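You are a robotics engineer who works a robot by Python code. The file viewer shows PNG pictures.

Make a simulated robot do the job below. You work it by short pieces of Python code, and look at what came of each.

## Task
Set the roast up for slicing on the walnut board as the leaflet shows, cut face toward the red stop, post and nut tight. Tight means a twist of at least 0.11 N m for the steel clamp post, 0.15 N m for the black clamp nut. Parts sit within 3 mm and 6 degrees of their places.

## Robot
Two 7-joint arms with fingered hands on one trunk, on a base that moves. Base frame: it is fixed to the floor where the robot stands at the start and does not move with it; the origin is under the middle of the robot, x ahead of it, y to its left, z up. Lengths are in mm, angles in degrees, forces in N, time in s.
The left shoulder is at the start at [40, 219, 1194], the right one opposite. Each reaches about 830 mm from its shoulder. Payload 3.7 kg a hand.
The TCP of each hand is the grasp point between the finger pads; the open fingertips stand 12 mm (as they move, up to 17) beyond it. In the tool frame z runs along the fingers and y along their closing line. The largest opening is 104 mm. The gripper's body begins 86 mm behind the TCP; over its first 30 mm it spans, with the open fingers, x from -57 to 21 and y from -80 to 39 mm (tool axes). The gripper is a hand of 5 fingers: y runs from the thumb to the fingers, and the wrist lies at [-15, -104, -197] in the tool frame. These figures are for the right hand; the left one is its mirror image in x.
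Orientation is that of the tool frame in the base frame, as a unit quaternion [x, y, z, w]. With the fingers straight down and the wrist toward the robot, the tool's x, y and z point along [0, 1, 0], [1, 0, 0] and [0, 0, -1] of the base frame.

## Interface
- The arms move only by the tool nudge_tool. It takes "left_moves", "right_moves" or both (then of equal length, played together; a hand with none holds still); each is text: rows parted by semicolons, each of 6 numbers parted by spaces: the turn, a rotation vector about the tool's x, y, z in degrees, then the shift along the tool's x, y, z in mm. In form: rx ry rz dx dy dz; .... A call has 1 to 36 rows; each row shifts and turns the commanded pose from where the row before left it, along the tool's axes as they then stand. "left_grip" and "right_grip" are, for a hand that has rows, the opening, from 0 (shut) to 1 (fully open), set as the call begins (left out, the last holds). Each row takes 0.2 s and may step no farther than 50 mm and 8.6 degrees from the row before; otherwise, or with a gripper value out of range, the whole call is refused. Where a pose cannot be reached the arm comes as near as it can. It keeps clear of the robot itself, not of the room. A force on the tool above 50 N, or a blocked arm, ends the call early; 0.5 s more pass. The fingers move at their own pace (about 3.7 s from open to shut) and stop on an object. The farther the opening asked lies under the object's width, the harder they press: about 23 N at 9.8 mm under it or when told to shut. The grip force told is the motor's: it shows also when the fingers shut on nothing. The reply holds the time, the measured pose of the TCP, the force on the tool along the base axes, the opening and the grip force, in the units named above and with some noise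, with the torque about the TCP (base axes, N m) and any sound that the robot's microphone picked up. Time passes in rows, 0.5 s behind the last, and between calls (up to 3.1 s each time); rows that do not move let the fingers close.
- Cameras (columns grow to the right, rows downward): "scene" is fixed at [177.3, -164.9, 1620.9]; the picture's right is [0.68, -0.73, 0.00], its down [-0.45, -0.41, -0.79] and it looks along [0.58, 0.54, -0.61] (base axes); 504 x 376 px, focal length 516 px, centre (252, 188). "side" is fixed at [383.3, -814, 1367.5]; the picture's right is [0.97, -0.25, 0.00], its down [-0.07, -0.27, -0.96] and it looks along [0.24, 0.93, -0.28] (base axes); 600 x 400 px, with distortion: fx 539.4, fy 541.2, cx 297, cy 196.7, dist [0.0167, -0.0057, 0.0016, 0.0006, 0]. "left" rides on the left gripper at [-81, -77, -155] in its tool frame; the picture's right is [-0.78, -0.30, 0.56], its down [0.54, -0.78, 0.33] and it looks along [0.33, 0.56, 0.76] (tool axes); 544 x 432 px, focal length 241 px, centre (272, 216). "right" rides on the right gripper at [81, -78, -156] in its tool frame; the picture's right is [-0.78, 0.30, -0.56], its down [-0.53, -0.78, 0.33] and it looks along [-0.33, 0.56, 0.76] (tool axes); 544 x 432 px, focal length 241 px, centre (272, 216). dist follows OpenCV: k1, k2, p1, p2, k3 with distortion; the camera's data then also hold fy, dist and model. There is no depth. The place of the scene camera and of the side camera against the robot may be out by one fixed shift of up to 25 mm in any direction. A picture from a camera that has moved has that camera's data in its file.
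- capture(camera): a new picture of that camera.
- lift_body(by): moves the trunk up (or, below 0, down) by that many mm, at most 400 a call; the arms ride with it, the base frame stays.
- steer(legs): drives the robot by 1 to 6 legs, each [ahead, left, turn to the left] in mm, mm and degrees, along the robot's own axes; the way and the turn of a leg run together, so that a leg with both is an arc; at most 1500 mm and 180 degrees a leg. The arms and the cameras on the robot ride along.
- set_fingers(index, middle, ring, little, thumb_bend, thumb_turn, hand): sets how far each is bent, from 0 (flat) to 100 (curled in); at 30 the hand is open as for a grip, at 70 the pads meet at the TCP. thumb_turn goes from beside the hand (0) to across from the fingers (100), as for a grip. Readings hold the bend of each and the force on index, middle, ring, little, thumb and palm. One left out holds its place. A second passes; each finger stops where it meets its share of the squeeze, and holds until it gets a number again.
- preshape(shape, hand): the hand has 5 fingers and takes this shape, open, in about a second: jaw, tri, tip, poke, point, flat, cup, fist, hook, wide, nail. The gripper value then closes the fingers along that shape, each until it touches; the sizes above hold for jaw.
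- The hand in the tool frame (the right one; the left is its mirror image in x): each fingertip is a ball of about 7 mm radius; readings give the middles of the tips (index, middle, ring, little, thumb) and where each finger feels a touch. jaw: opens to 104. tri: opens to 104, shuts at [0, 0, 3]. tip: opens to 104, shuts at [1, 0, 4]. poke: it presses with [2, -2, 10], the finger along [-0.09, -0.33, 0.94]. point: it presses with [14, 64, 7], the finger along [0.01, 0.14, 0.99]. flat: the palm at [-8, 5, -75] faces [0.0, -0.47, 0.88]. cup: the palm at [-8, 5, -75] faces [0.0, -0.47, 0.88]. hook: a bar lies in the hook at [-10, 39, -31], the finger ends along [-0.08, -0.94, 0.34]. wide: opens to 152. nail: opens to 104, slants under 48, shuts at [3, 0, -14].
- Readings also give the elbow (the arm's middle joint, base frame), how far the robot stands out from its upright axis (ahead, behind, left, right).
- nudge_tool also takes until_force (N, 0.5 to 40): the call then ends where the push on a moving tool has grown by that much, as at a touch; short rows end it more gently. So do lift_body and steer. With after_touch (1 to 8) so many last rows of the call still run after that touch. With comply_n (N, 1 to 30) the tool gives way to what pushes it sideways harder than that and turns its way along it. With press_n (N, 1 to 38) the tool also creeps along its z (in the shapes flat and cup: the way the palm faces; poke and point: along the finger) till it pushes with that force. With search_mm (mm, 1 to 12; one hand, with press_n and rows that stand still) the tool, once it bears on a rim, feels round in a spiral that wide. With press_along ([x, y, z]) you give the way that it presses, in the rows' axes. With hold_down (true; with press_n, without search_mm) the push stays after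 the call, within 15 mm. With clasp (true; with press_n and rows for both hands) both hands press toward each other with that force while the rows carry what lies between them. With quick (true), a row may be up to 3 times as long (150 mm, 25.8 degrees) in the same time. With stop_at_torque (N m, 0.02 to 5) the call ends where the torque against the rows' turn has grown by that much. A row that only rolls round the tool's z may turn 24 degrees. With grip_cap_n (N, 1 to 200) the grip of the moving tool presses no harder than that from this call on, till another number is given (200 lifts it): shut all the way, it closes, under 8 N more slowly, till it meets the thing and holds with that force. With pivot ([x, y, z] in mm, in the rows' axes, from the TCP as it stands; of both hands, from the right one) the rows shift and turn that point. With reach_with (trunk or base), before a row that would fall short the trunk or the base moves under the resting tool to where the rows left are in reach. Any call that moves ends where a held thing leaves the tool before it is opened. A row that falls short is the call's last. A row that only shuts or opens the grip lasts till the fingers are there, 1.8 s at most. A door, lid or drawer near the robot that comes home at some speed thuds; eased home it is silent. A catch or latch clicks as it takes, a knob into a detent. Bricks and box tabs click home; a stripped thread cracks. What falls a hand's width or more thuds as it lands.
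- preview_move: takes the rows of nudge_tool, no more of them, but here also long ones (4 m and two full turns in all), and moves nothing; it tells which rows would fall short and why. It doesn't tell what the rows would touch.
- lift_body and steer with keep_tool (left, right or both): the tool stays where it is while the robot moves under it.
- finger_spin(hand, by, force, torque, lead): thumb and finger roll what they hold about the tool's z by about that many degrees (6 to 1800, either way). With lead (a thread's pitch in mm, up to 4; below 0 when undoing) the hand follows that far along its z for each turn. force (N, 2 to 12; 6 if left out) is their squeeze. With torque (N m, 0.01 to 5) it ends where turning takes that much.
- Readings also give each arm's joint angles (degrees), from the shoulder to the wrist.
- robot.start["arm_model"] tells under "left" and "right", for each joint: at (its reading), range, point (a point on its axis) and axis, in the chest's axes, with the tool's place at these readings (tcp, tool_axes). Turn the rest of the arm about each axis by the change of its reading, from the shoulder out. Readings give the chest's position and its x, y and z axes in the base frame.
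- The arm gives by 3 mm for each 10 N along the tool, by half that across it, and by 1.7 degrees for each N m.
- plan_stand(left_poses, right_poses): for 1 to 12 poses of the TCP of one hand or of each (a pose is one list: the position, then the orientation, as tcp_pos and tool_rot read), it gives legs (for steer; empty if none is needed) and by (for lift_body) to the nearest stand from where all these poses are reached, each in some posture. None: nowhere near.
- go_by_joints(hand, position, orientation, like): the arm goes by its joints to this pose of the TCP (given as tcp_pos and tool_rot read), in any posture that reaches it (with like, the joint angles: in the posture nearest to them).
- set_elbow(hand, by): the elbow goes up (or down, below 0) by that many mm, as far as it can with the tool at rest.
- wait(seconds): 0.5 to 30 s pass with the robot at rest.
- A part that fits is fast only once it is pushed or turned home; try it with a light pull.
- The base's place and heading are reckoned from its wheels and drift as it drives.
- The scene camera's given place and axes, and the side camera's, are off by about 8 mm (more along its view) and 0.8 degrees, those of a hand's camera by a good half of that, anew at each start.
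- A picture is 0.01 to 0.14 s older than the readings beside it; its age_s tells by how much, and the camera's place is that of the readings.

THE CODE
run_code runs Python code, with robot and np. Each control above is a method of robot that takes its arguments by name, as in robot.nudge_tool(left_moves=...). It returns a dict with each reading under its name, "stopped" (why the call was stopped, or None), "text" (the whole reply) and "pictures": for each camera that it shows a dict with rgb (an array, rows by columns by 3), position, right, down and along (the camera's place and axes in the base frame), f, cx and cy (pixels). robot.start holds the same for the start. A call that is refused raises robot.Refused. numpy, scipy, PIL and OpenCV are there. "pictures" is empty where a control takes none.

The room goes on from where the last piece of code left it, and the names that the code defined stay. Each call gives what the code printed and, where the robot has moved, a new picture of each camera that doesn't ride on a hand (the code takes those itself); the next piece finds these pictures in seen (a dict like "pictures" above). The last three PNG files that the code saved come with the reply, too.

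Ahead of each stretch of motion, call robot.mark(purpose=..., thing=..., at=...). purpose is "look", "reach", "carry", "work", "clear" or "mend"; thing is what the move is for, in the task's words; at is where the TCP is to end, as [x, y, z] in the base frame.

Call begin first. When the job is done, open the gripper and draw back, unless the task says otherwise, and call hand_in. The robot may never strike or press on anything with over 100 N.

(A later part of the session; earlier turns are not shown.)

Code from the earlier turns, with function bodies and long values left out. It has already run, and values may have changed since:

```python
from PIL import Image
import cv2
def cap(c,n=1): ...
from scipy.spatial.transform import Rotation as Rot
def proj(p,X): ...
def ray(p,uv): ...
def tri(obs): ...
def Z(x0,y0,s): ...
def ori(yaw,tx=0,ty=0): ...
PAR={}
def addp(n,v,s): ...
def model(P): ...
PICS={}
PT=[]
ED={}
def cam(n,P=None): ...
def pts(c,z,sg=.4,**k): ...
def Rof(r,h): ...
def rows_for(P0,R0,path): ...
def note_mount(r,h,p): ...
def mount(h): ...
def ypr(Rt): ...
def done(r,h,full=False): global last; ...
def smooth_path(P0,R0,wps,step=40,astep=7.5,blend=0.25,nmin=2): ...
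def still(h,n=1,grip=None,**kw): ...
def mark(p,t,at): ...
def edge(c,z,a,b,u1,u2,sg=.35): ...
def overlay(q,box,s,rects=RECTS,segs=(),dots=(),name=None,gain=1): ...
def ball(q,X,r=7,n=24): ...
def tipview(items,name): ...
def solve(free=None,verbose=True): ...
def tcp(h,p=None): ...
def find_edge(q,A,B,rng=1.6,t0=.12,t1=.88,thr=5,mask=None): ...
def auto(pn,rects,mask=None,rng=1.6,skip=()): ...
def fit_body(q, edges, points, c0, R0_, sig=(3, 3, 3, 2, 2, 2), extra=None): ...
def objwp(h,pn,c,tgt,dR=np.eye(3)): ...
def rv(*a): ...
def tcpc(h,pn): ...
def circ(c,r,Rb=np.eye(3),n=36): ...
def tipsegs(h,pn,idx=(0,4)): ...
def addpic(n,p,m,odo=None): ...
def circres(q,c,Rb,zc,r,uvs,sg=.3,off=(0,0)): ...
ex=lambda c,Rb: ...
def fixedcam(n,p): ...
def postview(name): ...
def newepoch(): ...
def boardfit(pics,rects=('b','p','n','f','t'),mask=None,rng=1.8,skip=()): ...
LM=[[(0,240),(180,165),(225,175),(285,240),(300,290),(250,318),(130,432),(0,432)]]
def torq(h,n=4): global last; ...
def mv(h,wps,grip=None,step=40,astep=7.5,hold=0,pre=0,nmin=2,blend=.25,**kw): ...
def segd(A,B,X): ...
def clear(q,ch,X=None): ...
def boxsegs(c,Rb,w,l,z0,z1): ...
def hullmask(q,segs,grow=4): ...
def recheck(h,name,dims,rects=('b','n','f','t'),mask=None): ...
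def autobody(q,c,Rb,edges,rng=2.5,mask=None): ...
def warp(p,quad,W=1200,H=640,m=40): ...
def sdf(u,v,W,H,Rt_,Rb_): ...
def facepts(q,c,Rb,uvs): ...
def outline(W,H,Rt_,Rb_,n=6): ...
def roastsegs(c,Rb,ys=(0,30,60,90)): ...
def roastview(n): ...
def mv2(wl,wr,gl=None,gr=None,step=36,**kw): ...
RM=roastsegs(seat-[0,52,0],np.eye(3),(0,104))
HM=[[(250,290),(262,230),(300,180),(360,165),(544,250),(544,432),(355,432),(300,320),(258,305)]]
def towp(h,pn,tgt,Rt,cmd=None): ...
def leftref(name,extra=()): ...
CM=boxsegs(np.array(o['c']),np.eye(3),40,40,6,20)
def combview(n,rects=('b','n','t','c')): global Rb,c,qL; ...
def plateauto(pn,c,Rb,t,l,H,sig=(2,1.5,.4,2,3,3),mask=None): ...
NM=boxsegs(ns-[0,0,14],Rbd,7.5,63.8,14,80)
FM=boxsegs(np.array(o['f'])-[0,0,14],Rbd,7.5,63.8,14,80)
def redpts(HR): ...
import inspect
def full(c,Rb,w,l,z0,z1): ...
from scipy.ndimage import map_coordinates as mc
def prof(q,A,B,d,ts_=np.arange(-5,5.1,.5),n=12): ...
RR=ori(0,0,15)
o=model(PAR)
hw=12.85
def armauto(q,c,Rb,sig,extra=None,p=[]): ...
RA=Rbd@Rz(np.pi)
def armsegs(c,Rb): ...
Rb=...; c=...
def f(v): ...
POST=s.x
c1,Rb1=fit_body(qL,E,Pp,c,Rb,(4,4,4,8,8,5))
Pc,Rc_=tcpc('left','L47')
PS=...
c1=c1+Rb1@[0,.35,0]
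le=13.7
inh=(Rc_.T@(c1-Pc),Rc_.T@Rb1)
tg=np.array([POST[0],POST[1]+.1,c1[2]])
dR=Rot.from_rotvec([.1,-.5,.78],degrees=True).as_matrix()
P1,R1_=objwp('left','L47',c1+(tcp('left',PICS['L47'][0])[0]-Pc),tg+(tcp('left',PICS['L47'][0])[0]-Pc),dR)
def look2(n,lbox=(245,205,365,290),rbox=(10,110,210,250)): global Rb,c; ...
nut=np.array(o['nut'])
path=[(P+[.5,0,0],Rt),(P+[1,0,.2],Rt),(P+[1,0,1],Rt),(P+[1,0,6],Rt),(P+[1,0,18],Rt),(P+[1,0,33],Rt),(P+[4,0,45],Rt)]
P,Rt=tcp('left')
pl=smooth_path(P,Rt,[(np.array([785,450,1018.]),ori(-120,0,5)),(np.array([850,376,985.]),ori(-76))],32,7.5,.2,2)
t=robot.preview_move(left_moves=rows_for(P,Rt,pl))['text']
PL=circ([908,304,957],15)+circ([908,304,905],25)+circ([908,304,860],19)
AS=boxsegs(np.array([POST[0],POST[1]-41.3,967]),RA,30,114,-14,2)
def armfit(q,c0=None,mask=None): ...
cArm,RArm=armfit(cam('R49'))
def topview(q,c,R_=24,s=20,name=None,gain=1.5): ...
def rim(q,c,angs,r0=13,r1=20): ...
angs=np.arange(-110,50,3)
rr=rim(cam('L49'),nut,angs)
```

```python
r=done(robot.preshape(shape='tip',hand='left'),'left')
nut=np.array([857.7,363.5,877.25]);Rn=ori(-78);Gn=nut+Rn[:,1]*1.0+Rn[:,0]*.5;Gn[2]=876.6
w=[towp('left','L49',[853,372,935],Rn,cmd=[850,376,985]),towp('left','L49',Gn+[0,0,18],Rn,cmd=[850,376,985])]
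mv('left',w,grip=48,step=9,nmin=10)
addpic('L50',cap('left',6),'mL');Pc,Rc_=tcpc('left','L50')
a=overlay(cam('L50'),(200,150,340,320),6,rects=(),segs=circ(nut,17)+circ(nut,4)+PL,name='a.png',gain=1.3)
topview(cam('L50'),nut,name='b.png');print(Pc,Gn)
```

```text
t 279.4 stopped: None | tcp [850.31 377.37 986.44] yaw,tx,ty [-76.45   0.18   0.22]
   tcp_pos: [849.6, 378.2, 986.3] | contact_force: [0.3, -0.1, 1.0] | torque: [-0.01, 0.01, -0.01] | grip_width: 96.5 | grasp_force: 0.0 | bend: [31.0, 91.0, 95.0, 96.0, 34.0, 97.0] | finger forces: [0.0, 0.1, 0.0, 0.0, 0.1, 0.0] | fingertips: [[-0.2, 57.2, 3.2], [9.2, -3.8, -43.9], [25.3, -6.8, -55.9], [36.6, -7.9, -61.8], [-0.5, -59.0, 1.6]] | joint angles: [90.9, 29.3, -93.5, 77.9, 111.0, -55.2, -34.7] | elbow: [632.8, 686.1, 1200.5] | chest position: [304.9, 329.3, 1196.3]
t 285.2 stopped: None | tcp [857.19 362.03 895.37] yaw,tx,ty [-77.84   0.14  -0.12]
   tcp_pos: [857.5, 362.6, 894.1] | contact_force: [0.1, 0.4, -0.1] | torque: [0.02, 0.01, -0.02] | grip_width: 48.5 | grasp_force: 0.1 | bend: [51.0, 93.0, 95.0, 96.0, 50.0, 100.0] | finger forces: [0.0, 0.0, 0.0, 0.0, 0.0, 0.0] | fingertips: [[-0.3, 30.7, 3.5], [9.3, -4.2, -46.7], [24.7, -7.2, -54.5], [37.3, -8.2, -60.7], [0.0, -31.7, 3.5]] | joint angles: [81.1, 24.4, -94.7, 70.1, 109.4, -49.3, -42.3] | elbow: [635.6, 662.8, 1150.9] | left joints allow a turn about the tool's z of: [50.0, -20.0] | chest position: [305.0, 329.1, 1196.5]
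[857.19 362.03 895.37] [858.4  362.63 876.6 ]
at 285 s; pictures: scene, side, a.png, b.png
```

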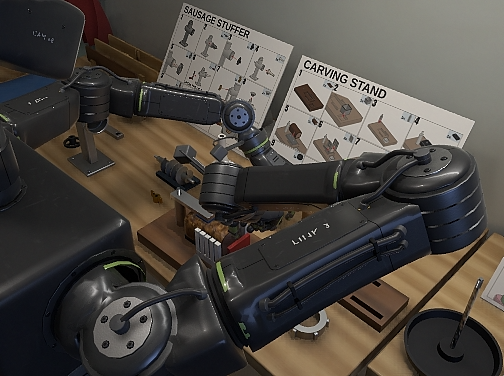

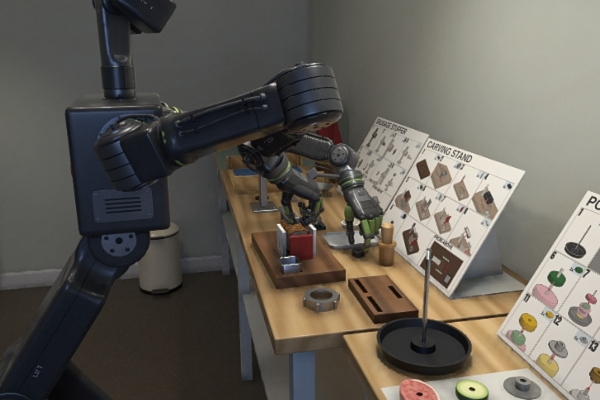

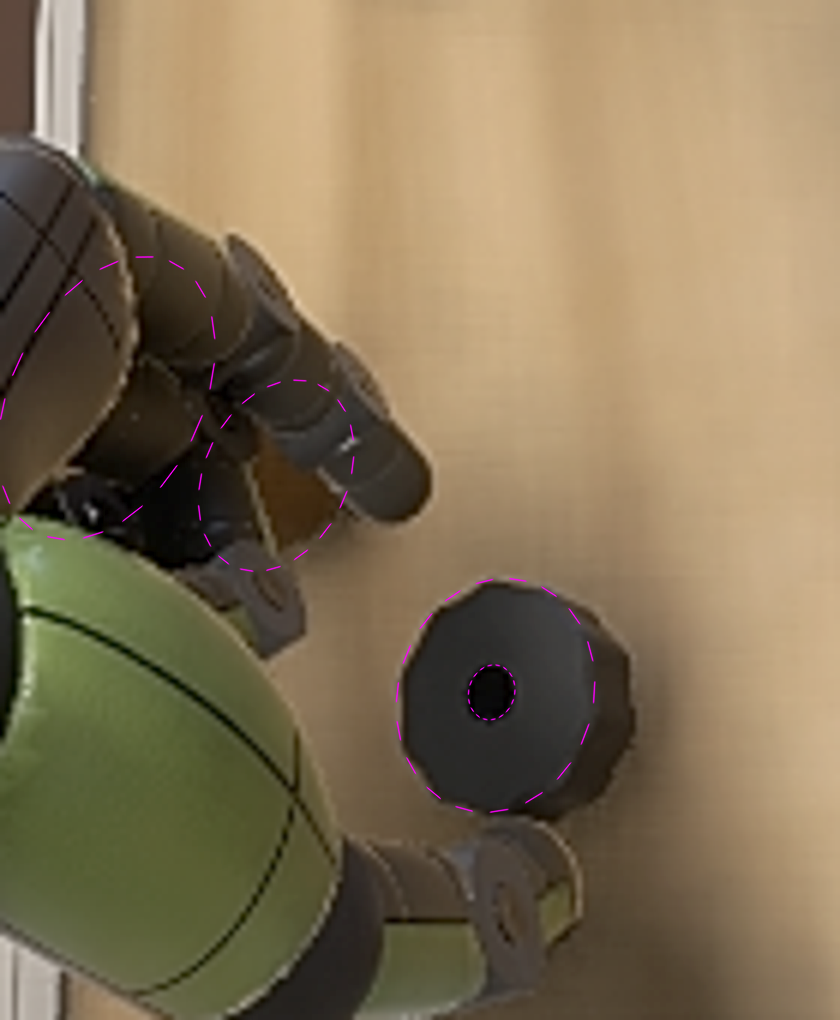

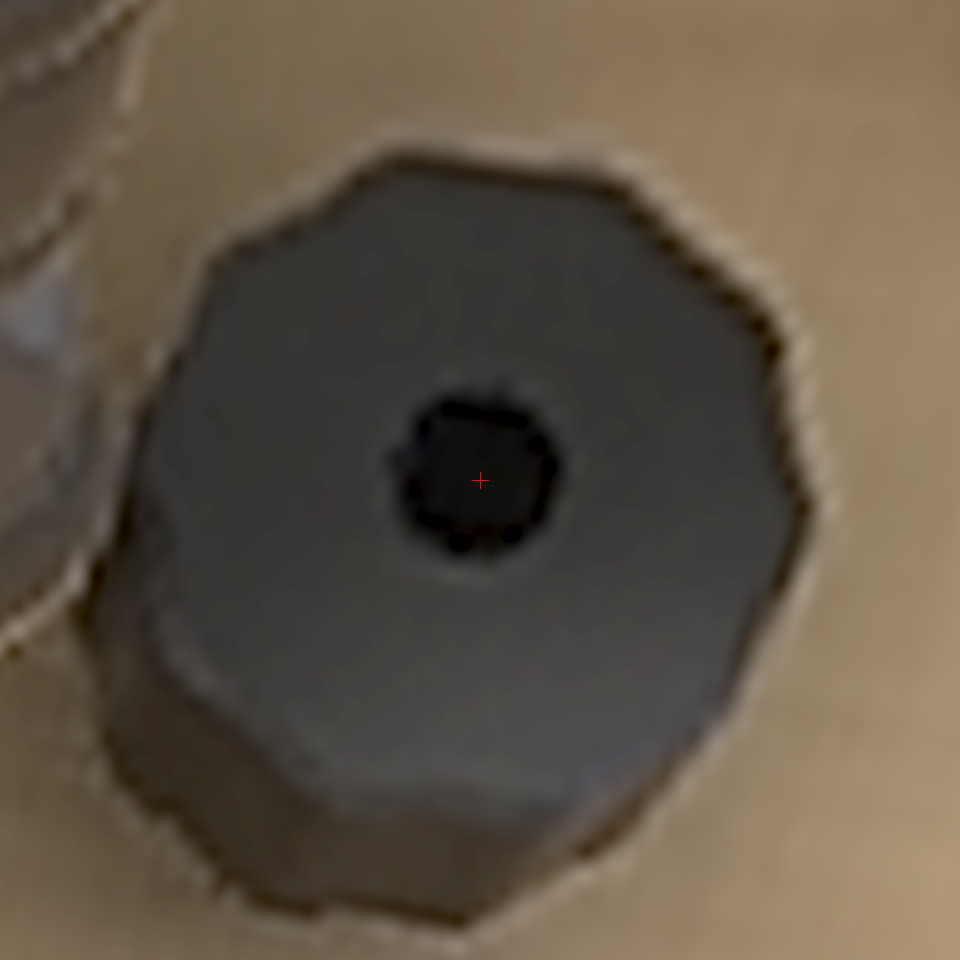

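```python
P,Rt=tcp('left');d=np.array([.9,.6,0])
r=done(robot.nudge_tool(left_moves=rows_for(P,Rt,[(P+d+[0,0,-k],Rt) for k in (5,10,15,18.4)]),until_force=3),'left')
if not r['stopped']:
    still('left',3,grip=0,grip_cap_n=12)
    addpic('L51',cap('left',6),'mL');Pc,Rc_=tcpc('left','L51')
    a=overlay(cam('L51'),(230,200,330,310),9,rects=(),segs=circ(nut,17)+circ(nut,4)+circ(nut-[0,0,17.3],17),name='a.png',gain=1.5)
    topview(cam('L51'),nut,name='b.png');print(Pc,Gn)
```

```text
t 286.3 stopped: None | tcp [858.7  362.46 876.13] yaw,tx,ty [-77.72   0.19  -0.17]
   tcp_pos: [859.0, 362.4, 876.2] | contact_force: [-0.7, 0.2, -0.6] | torque: [0.0, 0.0, 0.02] | grip_width: 48.5 | grasp_force: 0.0 | bend: [51.0, 93.0, 95.0, 96.0, 50.0, 100.0] | finger forces: [0.0, 0.1, 0.1, 0.1, 0.0, 0.0] | fingertips: [[-0.3, 30.7, 3.5], [9.3, -4.2, -46.7], [24.7, -7.2, -54.5], [37.3, -8.2, -60.7], [0.0, -31.7, 3.5]] | joint angles: [79.0, 23.7, -94.4, 68.3, 109.1, -48.6, -44.1] | elbow: [633.3, 657.3, 1140.1] | left joints allow a turn about the tool's z of: [40.0, -20.0] | chest position: [305.0, 329.1, 1196.5]
t 288.4 stopped: None | tcp [858.88 362.38 876.48] yaw,tx,ty [-77.72   0.18  -0.08]
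   tcp_pos: [859.2, 362.3, 876.5] | contact_force: [-0.2, 0.1, -0.2] | mean force: [0.0, -0.07, 0.06] | torque: [-0.01, 0.03, -0.03] | grip_width: 30.5 | grasp_force: 12.3 | bend: [60.0, 99.0, 100.0, 100.0, 58.0, 100.0] | finger forces: [10.2, 0.1, 0.0, 0.0, 10.2, 0.1] | fingertips: [[-0.8, 20.0, 3.9], [9.1, -3.5, -55.3], [24.0, -6.8, -62.5], [35.6, -8.0, -68.0], [0.2, -21.4, 3.0]] | touch: [[-1.0, 16.1, 4.1], -, -, -, [-0.7, -16.1, 2.9]] | joint angles: [79.1, 23.7, -94.4, 68.3, 109.0, -48.5, -44.0] | elbow: [633.3, 657.3, 1140.1] | left joints allow a turn about the tool's z of: [40.0, -20.0] | chest position: [305.0, 329.1, 1196.5]
[858.88 362.38 876.48] [858.4  362.63 876.6 ]
at 288 s; pictures: scene, side, a.png, b.png
```

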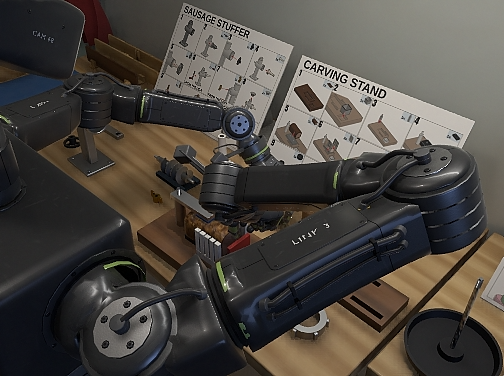

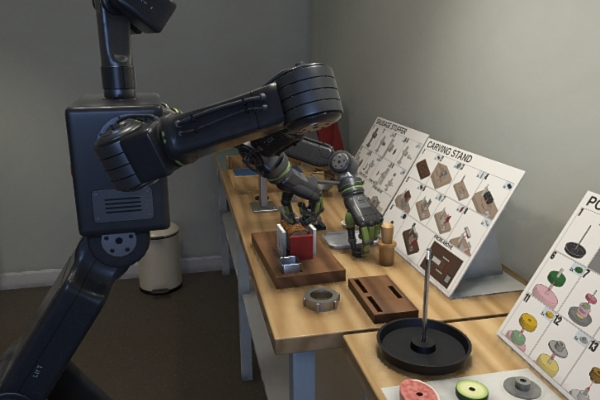

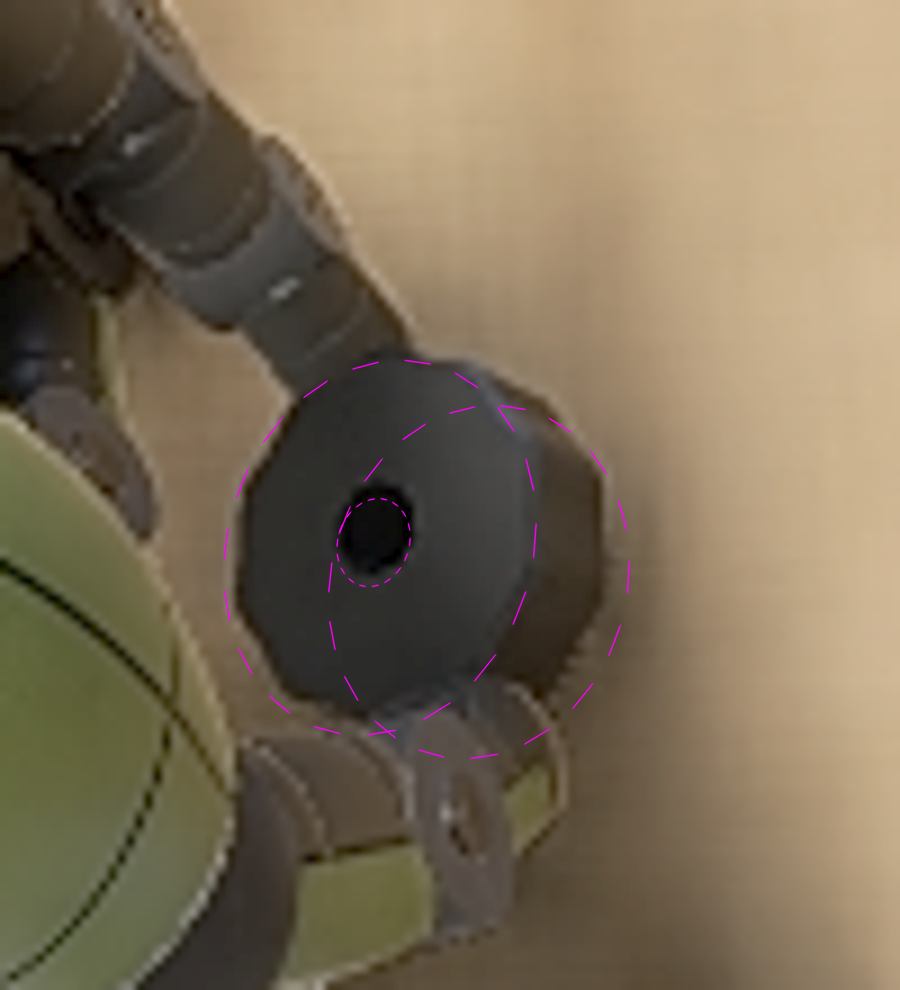

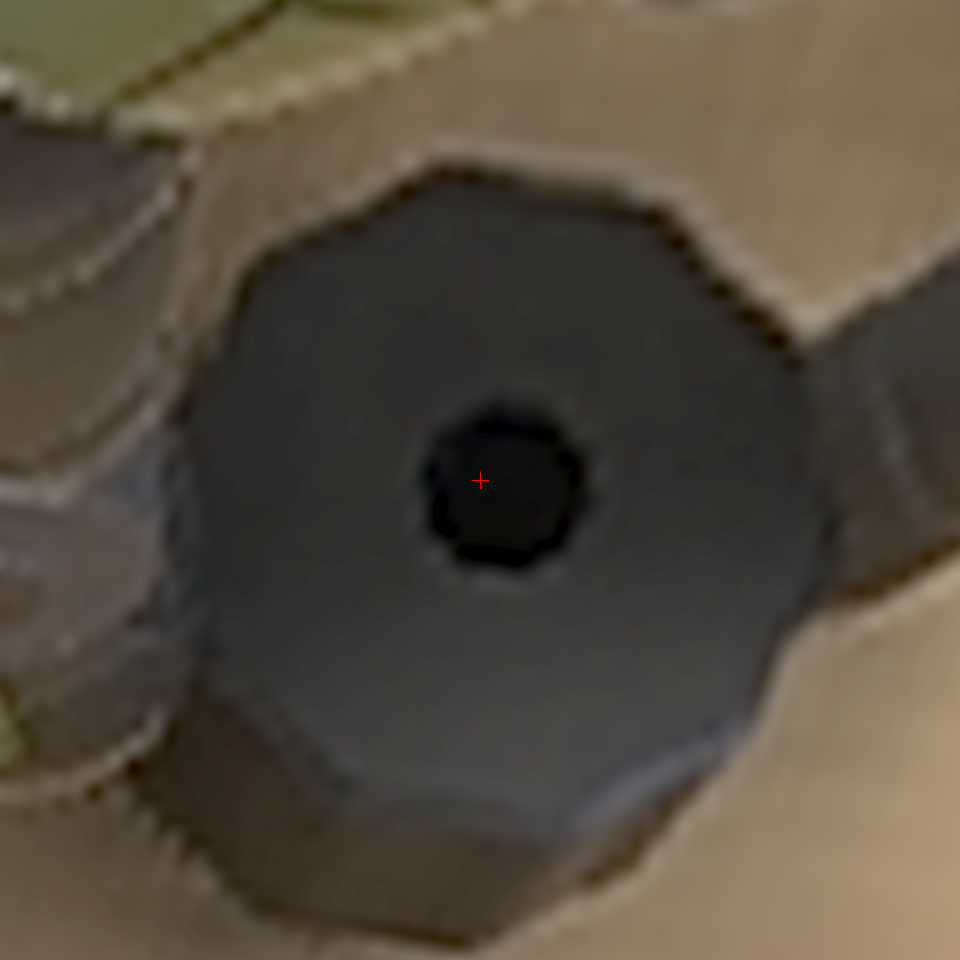

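```python
cn=np.array([857.3,362.2,877.25]);inh=(Rc_.T@(cn-Pc),Rc_.T@np.eye(3));print(inh[0])
Rn2=ori(-66);Pn=np.array([POST[0],POST[1],1005.])-Rn2@inh[0]
mark('carry','black clamp nut',Pn-[0,0,8])
P,Rt=tcp('left');pl=[(P+[0,0,4],Rt),(P+[0,0,12],Rt)]+smooth_path(P+[0,0,12],Rt,[(np.array([842,380,985.]),Rt),(np.array([725,468,1022.]),ori(-68)),(Pn,Rn2)],30,7.5,.22,2)
t=robot.preview_move(left_moves=rows_for(P,Rt,pl))['text'];print(t)
def nutsegs(c,Rb):return circ(c,16.6,Rb)+circ(c,4.2,Rb)+circ(c-Rb@[0,0,14],16.6,Rb)
def look3(n,lbox=(240,205,350,305),rbox=(20,100,130,210),fitl=True):
    global c,Rb
    addpic('L%d'%n,cap('left',6),'mL');addpic('R%d'%n,cap('right',6),'mR')
    Pc,Rc_=tcpc('left','L%d'%n);c=Pc+Rc_@inh[0];Rb=Rc_@inh[1];NS=boxsegs(c,Rb,44,60,-17,25)
    for nm,M in(('L%d'%n,LM),('R%d'%n,HM)):
        PT.clear();ED.clear()
        for it in range(2):
            auto(nm,('b',),M+[hullmask(cam(nm),m,2) for m in (NS,AS,PS,RM,FM,NM,CM)],2.2);solve(free=['e'+nm],verbose=False)
        print(PAR['e'+nm])
    Pc,Rc_=tcpc('left','L%d'%n);c=Pc+Rc_@inh[0];Rb=Rc_@inh[1];print(Pc,c,Rb[:,2])
    overlay(cam('L%d'%n),lbox,10,rects=('b',),segs=PS+armsegs(cArm,RArm)+nutsegs(c,Rb),name='a.png',gain=1.7)
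    overlay(cam('R%d'%n),rbox,9,rects=('b',),segs=PS+armsegs(cArm,RArm)+nutsegs(c,Rb),name='b.png',gain=1.7)
if t.startswith('every row'):
    r=done(robot.nudge_tool(left_moves=rows_for(P,Rt,pl+[pl[-1]])),'left')
    look3(52)
```

```text
[-1.58 -0.16 -0.77]
every row is in reach
left fingertips at the last pose, as now bent (base frame): [[707.0, 466.0, 1000.0], [706.0, 492.0, 1059.0], [718.0, 501.0, 1067.0], [729.0, 507.0, 1072.0], [691.0, 505.0, 1001.0]]
t 291.6 stopped: None | tcp [ 699.7   484.11 1004.38] yaw,tx,ty [-66.25  -0.35  -0.26]
   tcp_pos: [699.3, 484.1, 1003.9] | contact_force: [-0.2, 0.8, -0.4] | torque: [-0.02, 0.01, 0.0] | grip_width: 30.5 | grasp_force: 12.1 | bend: [60.0, 100.0, 100.0, 100.0, 58.0, 100.0] | finger forces: [10.1, 0.0, 0.0, 0.0, 10.0, 0.0] | fingertips: [[-0.8, 20.0, 3.9], [8.8, -1.3, -58.9], [25.1, -4.2, -65.8], [37.2, -5.1, -71.8], [0.2, -21.4, 3.0]] | touch: [[-1.9, 16.7, 4.0], -, -, -, [-0.1, -16.2, 3.5]] | joint angles: [98.0, 63.9, -98.0, 122.6, 98.7, -50.5, -10.1] | elbow: [497.6, 822.8, 1215.0] | left joints allow a turn about the tool's z of: [180.0, -150.0] | chest position: [304.0, 330.7, 1194.7]
L52 ['bNLFL', 'bFLFR', 'bFRNR', 'bNRNL']
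cost 2.5213289297459736 14 []
L52 ['bNLFL', 'bFLFR', 'bFRNR', 'bNRNL']
cost 2.5610790989893553 14 []
[ 0.41  0.08 -0.57 -0.03  0.07 -0.03]
R52 ['bNLFL', 'bFLFR', 'bFRNR', 'bNRNL']
cost 1.7306073523198793 14 []
R52 ['bNLFL', 'bFLFR', 'bFRNR', 'bNRNL']
cost 1.6685038079020542 14 []
[-0.03 -0.09 -0.38  0.02  0.05  0.05]
[ 699.29  484.47 1004.9 ] [ 697.78  483.98 1005.68] [-0.    0.01  1.  ]
at 292 s; pictures: scene, side, a.png, b.png
```

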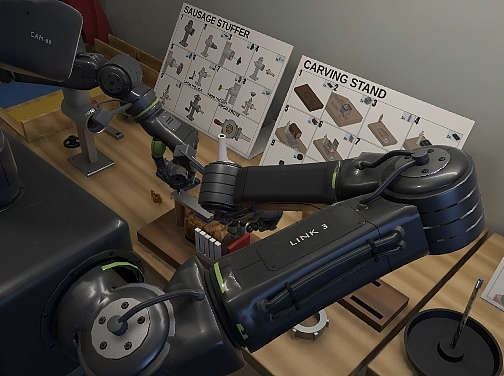

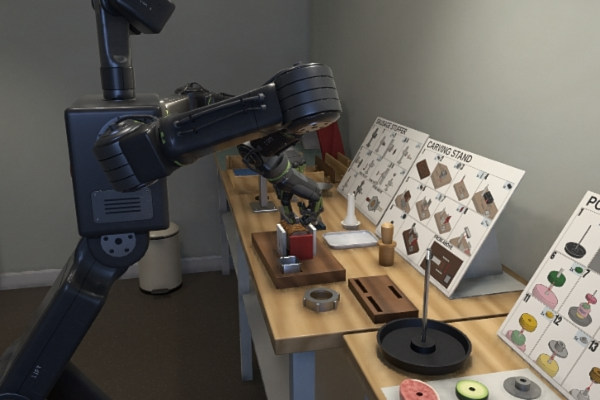

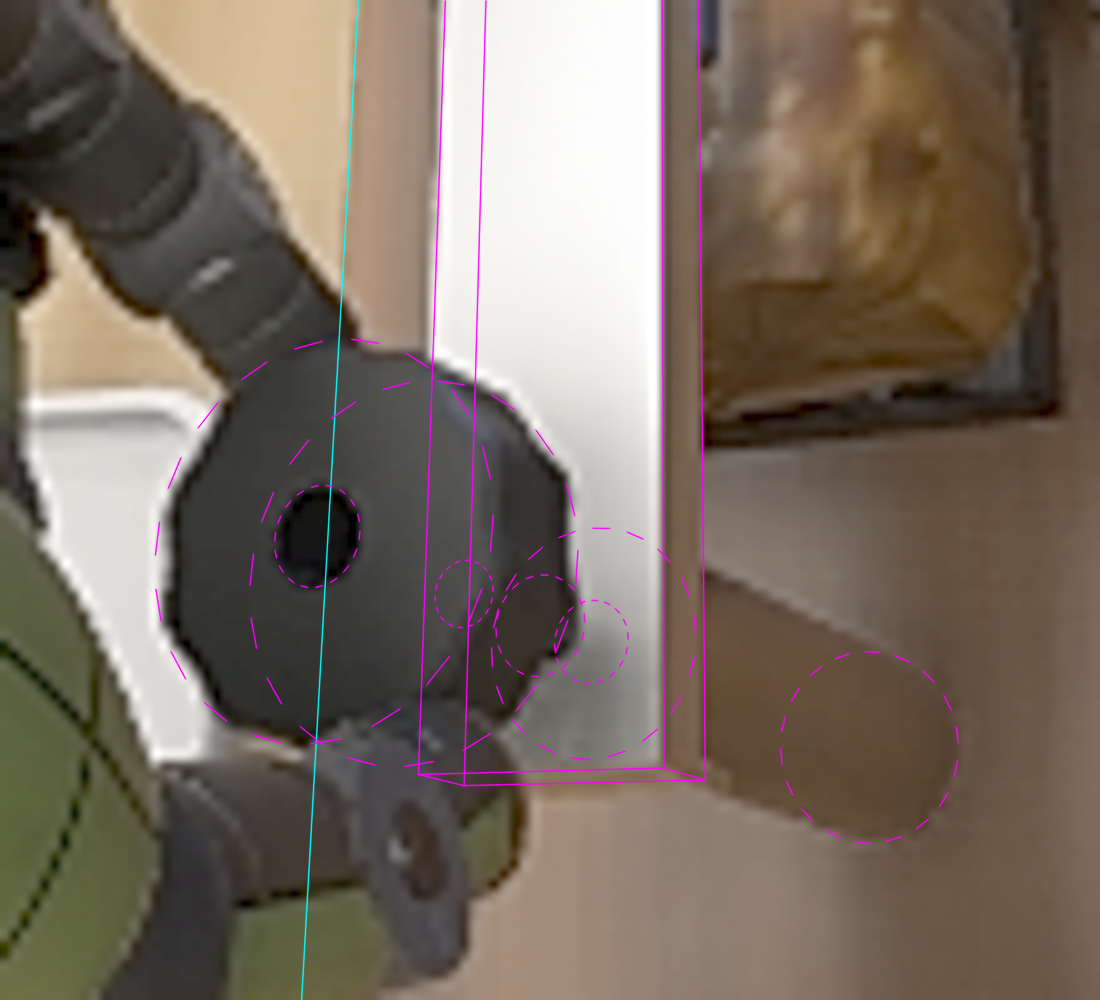

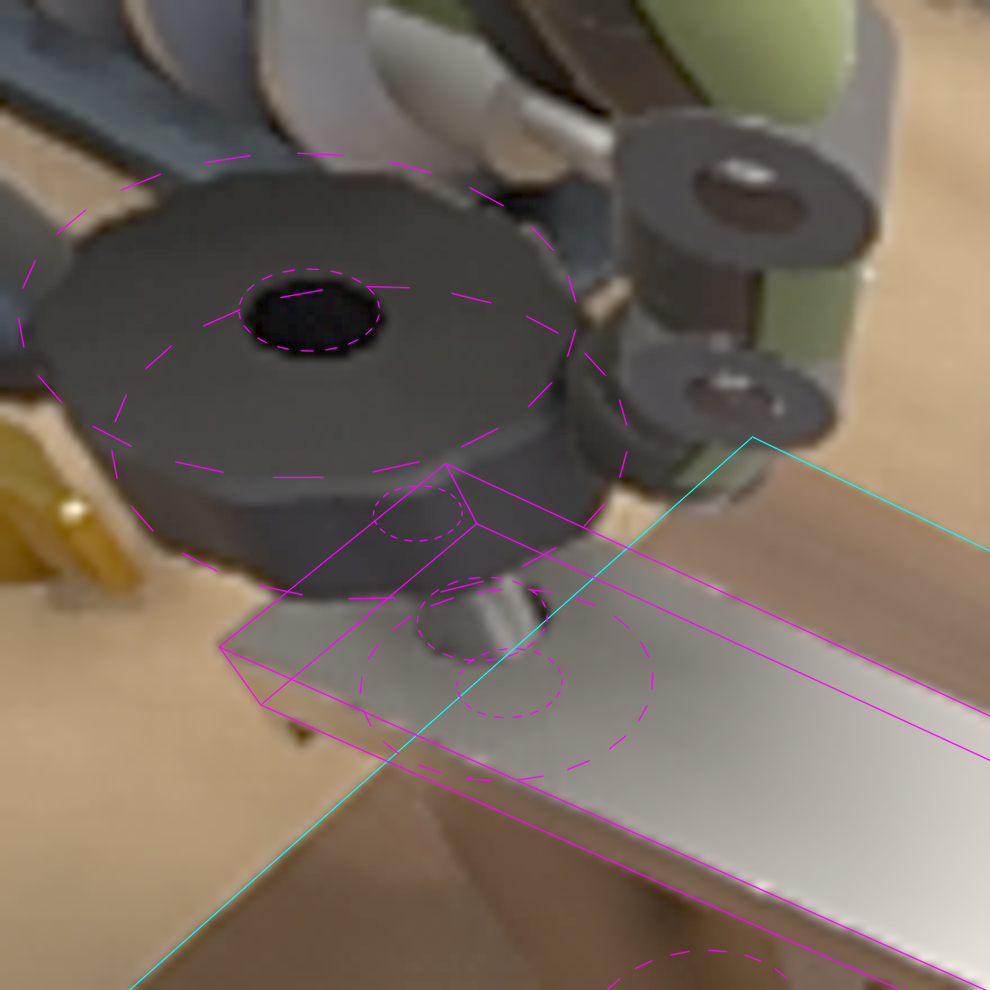

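```python
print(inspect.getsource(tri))
def tri2(obs):
    A=np.zeros((3,3));b=np.zeros(3)
    for q,uv in obs:
        d=ray(q,uv);d=d/np.linalg.norm(d);M=np.eye(3)-np.outer(d,d);A+=M;b+=M@q['position']
    X=np.linalg.solve(A,b);print('tri',X,[proj(q,X)[0]-uv for q,uv in obs]);return X
X=tri2([(cam('L52'),Z(240,205,10)(318,535)),(cam('R52'),Z(20,100,9)(314,318))])
Pc,Rc_=tcpc('left','L52');X=X*.7+c*.3;inh=(Rc_.T@(X-Pc),inh[1]);print(inh[0])
d=np.r_[POST[:2]-X[:2],0];print(d)
if np.linalg.norm(d)<1.5:
    P,Rt=tcp('left')
    r=done(robot.nudge_tool(left_moves=rows_for(P,Rt,[(P+d+[0,0,-k],Rt) for k in (2,4,5.5,7,8.5,10,11.5,13,14.5,16,17.5,19)]),until_force=2),'left')
    look3(53)
```

```text
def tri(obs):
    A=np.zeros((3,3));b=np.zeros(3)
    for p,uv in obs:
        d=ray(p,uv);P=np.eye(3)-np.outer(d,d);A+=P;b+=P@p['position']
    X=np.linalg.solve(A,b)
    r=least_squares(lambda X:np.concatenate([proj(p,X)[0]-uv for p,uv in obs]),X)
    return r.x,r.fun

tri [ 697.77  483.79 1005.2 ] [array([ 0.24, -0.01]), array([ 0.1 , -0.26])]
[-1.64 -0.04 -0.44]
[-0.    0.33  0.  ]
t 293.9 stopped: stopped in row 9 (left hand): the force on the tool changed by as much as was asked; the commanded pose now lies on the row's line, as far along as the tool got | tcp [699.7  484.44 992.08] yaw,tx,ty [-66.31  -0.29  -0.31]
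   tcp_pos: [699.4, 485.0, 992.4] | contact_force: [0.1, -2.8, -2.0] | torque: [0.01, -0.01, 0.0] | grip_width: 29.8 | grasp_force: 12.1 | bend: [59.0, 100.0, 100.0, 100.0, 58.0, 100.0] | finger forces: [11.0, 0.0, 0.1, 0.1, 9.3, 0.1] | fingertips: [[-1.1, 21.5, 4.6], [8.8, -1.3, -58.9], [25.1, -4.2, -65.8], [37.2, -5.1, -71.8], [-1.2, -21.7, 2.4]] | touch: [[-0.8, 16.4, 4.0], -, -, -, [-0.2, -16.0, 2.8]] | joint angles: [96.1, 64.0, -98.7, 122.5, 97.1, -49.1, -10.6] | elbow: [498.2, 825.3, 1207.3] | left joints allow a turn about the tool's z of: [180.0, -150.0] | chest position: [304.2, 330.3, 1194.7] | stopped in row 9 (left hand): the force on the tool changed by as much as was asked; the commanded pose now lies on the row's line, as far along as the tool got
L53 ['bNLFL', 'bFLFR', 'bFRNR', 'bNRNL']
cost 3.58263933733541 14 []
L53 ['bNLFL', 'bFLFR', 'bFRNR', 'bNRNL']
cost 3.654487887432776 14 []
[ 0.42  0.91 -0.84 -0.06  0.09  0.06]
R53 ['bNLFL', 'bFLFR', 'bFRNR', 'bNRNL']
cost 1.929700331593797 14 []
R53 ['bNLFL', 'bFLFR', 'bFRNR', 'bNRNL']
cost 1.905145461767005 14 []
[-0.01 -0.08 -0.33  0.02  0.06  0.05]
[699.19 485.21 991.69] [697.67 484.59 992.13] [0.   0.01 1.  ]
at 294 s; pictures: scene, side, a.png, b.png
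```

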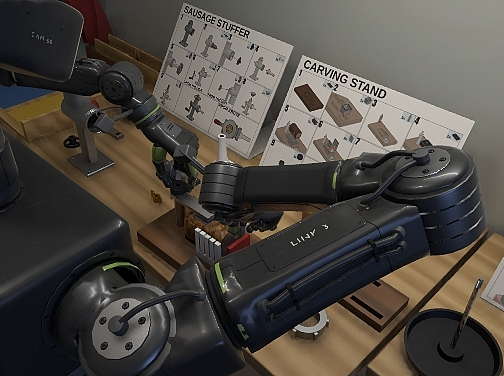

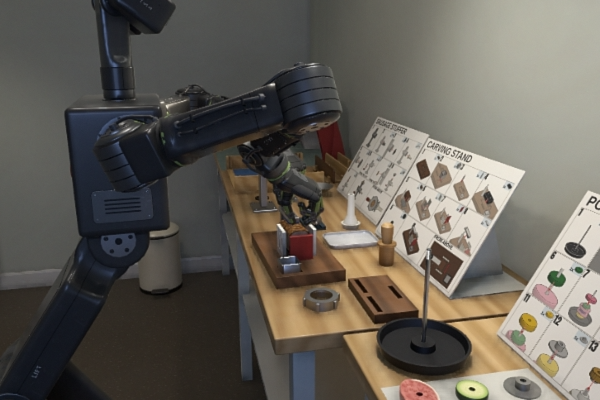

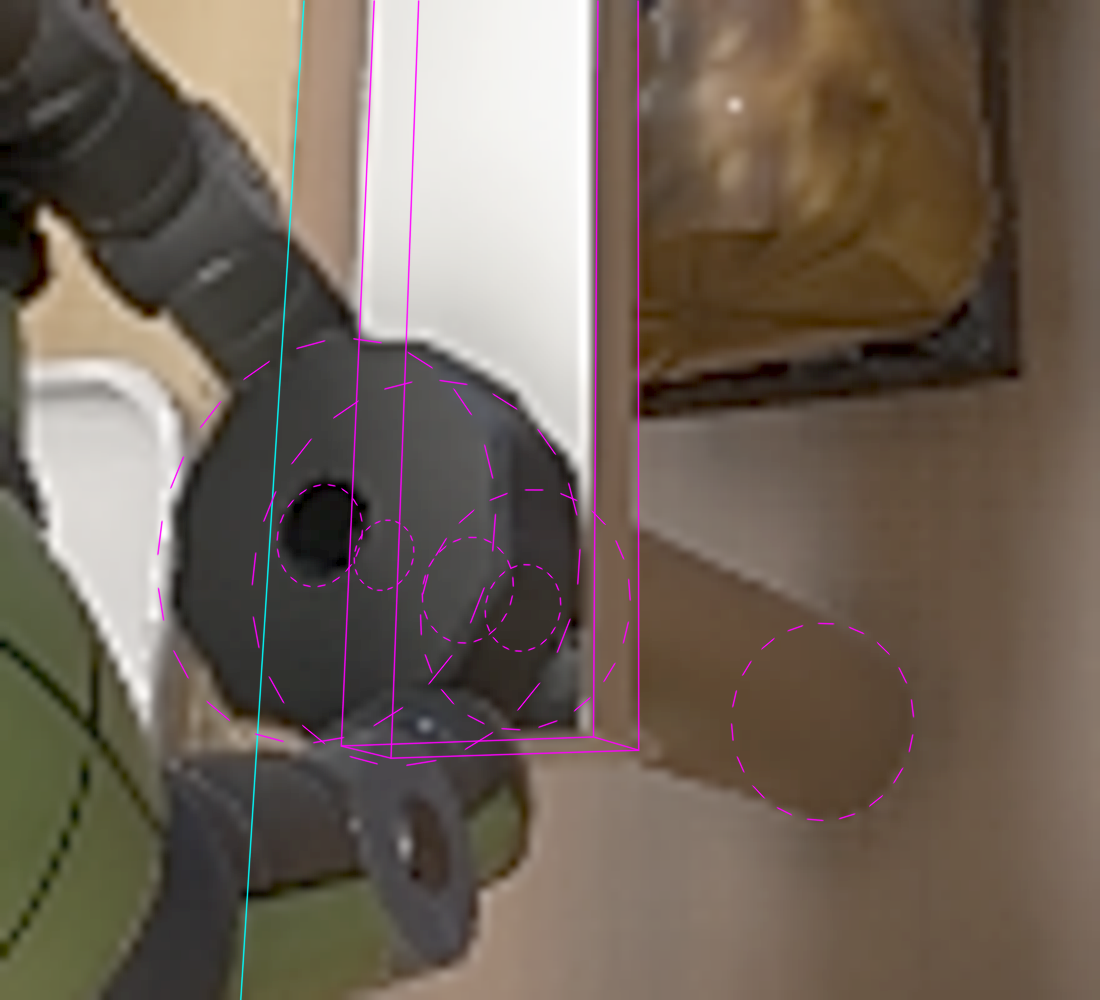

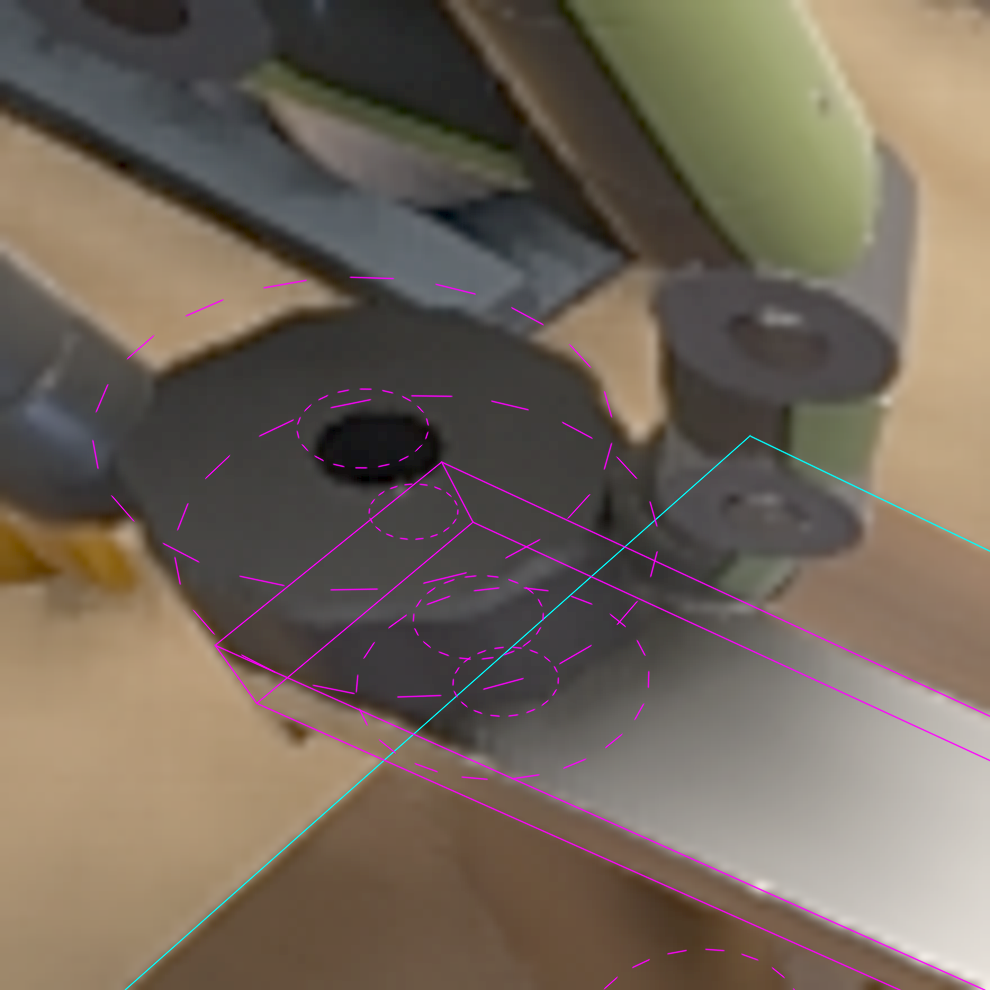

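```python
X=tri2([(cam('L53'),Z(240,205,10)(324,528)),(cam('R53'),Z(20,100,9)(378,448))])
Pc,Rc_=tcpc('left','L53');Pl,Rl=tcp('left');ax=np.r_[(X[:2]+POST[:2])/2,X[2]]
dl=ax+Rl[:,1]*.4+Rl[:,0]*.2+[0,0,-1.3]-Pc;print(dl)
Hh=cArm+RArm@[0,72,0];Hh=np.array([Hh[0]+1.0,Hh[1],967.2]);print(Hh)
wr=[towp('right','R53',Hh+[0,-8,26],RR),towp('right','R53',Hh+[0,0,8],RR)]
Pr,Rr_=tcp('right');pr=smooth_path(Pr,Rr_,wr,18,7.5,.25,2);n=len(pr)
pl=[(Pl+dl*min(1,(k+.5)/3),Rl) for k in range(n)]
t=robot.preview_move(left_moves=rows_for(Pl,Rl,pl+[pl[-1]]),right_moves=rows_for(Pr,Rr_,pr+[(pr[-1][0]-[0,0,8],pr[-1][1])]))['text'];print(t)
if t.startswith('every row'):
    mark('reach','clamp arm',Hh)
    r=robot.nudge_tool(left_moves=rows_for(Pl,Rl,pl),right_moves=rows_for(Pr,Rr_,pr),left_grip=38/104,right_grip=36/104);done(r,'left');done(r,'right')
    inh=(Rc_.T@(ax-(Pc+dl)),inh[1])
    look3(54,lbox=(230,110,350,310),rbox=(90,140,330,300))
    overlay(cam('L54'),(220,90,370,310),5,rects=('b',),segs=armsegs(cArm,RArm)+nutsegs(ax,np.eye(3)),name='a.png',gain=1.5)
    overlay(cam('R54'),(100,160,330,310),5,rects=('b',),segs=armsegs(cArm,RArm)+nutsegs(ax,np.eye(3)),name='b.png',gain=1.5)
    print(tcpc('right','R54')[0])
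```

```text
tri [697.63 483.7  990.93] [array([ 0.44, -0.03]), array([ 0.16, -0.47])]
[-1.15 -1.55 -2.06]
[699.47 412.2  967.2 ]
every row is in reach
left fingertips at the last pose, as now bent (base frame): [[706.0, 464.0, 986.0], [706.0, 489.0, 1049.0], [719.0, 497.0, 1056.0], [730.0, 503.0, 1061.0], [688.0, 503.0, 987.0]]
right fingertips at the last pose, as now bent (base frame): [[714.0, 421.0, 966.0], [714.0, 405.0, 963.0], [693.0, 374.0, 1015.0], [692.0, 361.0, 1018.0], [685.0, 413.0, 965.0]]
t 296.5 stopped: None | tcp [697.74 484.38 991.34] yaw,tx,ty [-66.25  -0.34  -0.21]
   tcp_pos: [697.6, 484.5, 990.8] | contact_force: [0.0, -0.2, 0.1] | torque: [0.0, 0.0, -0.01] | grip_width: 38.3 | grasp_force: 0.2 | bend: [55.0, 93.0, 95.0, 96.0, 55.0, 100.0] | finger forces: [0.0, 0.0, 0.1, 0.1, 0.0, 0.0] | fingertips: [[0.1, 25.4, 4.0], [8.4, -3.6, -47.9], [24.9, -7.3, -55.2], [36.1, -7.6, -61.9], [-0.4, -27.2, 3.5]] | joint angles: [96.1, 63.9, -98.7, 122.9, 96.6, -49.0, -9.9] | elbow: [500.9, 824.1, 1208.9] | left joints allow a turn about the tool's z of: [180.0, -110.0] | right joints allow a turn about the tool's z of: [340.0, -150.0] | chest position: [304.2, 331.8, 1194.6]
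t 296.5 stopped: None | tcp [699.88 412.97 976.46] yaw,tx,ty [ 0.2  -0.27 14.89]
   tcp_pos: [699.7, 412.3, 976.5] | contact_force: [-0.9, -0.4, -0.4] | torque: [-0.03, -0.02, -0.01] | grip_width: 36.9 | grasp_force: 0.0 | bend: [56.0, 56.0, 95.0, 96.0, 56.0, 100.0] | finger forces: [0.0, 0.1, 0.0, 0.1, 0.0, 0.1] | fingertips: [[7.5, 25.0, 4.2], [-9.2, 25.4, 3.0], [-24.7, -6.6, -55.2], [-36.9, -8.4, -62.0], [-0.6, -26.0, 3.0]] | joint angles: [107.4, 8.3, -111.6, 118.9, -126.2, 69.5, -52.2] | elbow: [647.8, 80.8, 1282.5] | left joints allow a turn about the tool's z of: [180.0, -110.0] | right joints allow a turn about the tool's z of: [340.0, -150.0] | chest position: [304.2, 331.8, 1194.6]
L54 ['bNLFL', 'bFRNR', 'bNRNL']
cost 3.8413801299416352 12 []
L54 ['bNLFL', 'bFRNR', 'bNRNL']
cost 4.134300667132246 12 []
[ 0.33  0.1   0.54 -0.04 -0.04  0.04]
R54 ['bNLFL', 'bFLFR', 'bNRNL']
cost 2.7342821543348625 12 []
R54 ['bNLFL', 'bFLFR', 'bNRNL']
cost 3.3376956786290375 12 []
[ 0.67  0.97  0.27 -0.09  0.06 -0.03]
[698.04 484.27 991.3 ] [697.7  484.56 992.6 ] [-0.    0.01  1.  ]
[699.47 412.29 975.97]
at 297 s; pictures: scene, side, a.png, b.png
```

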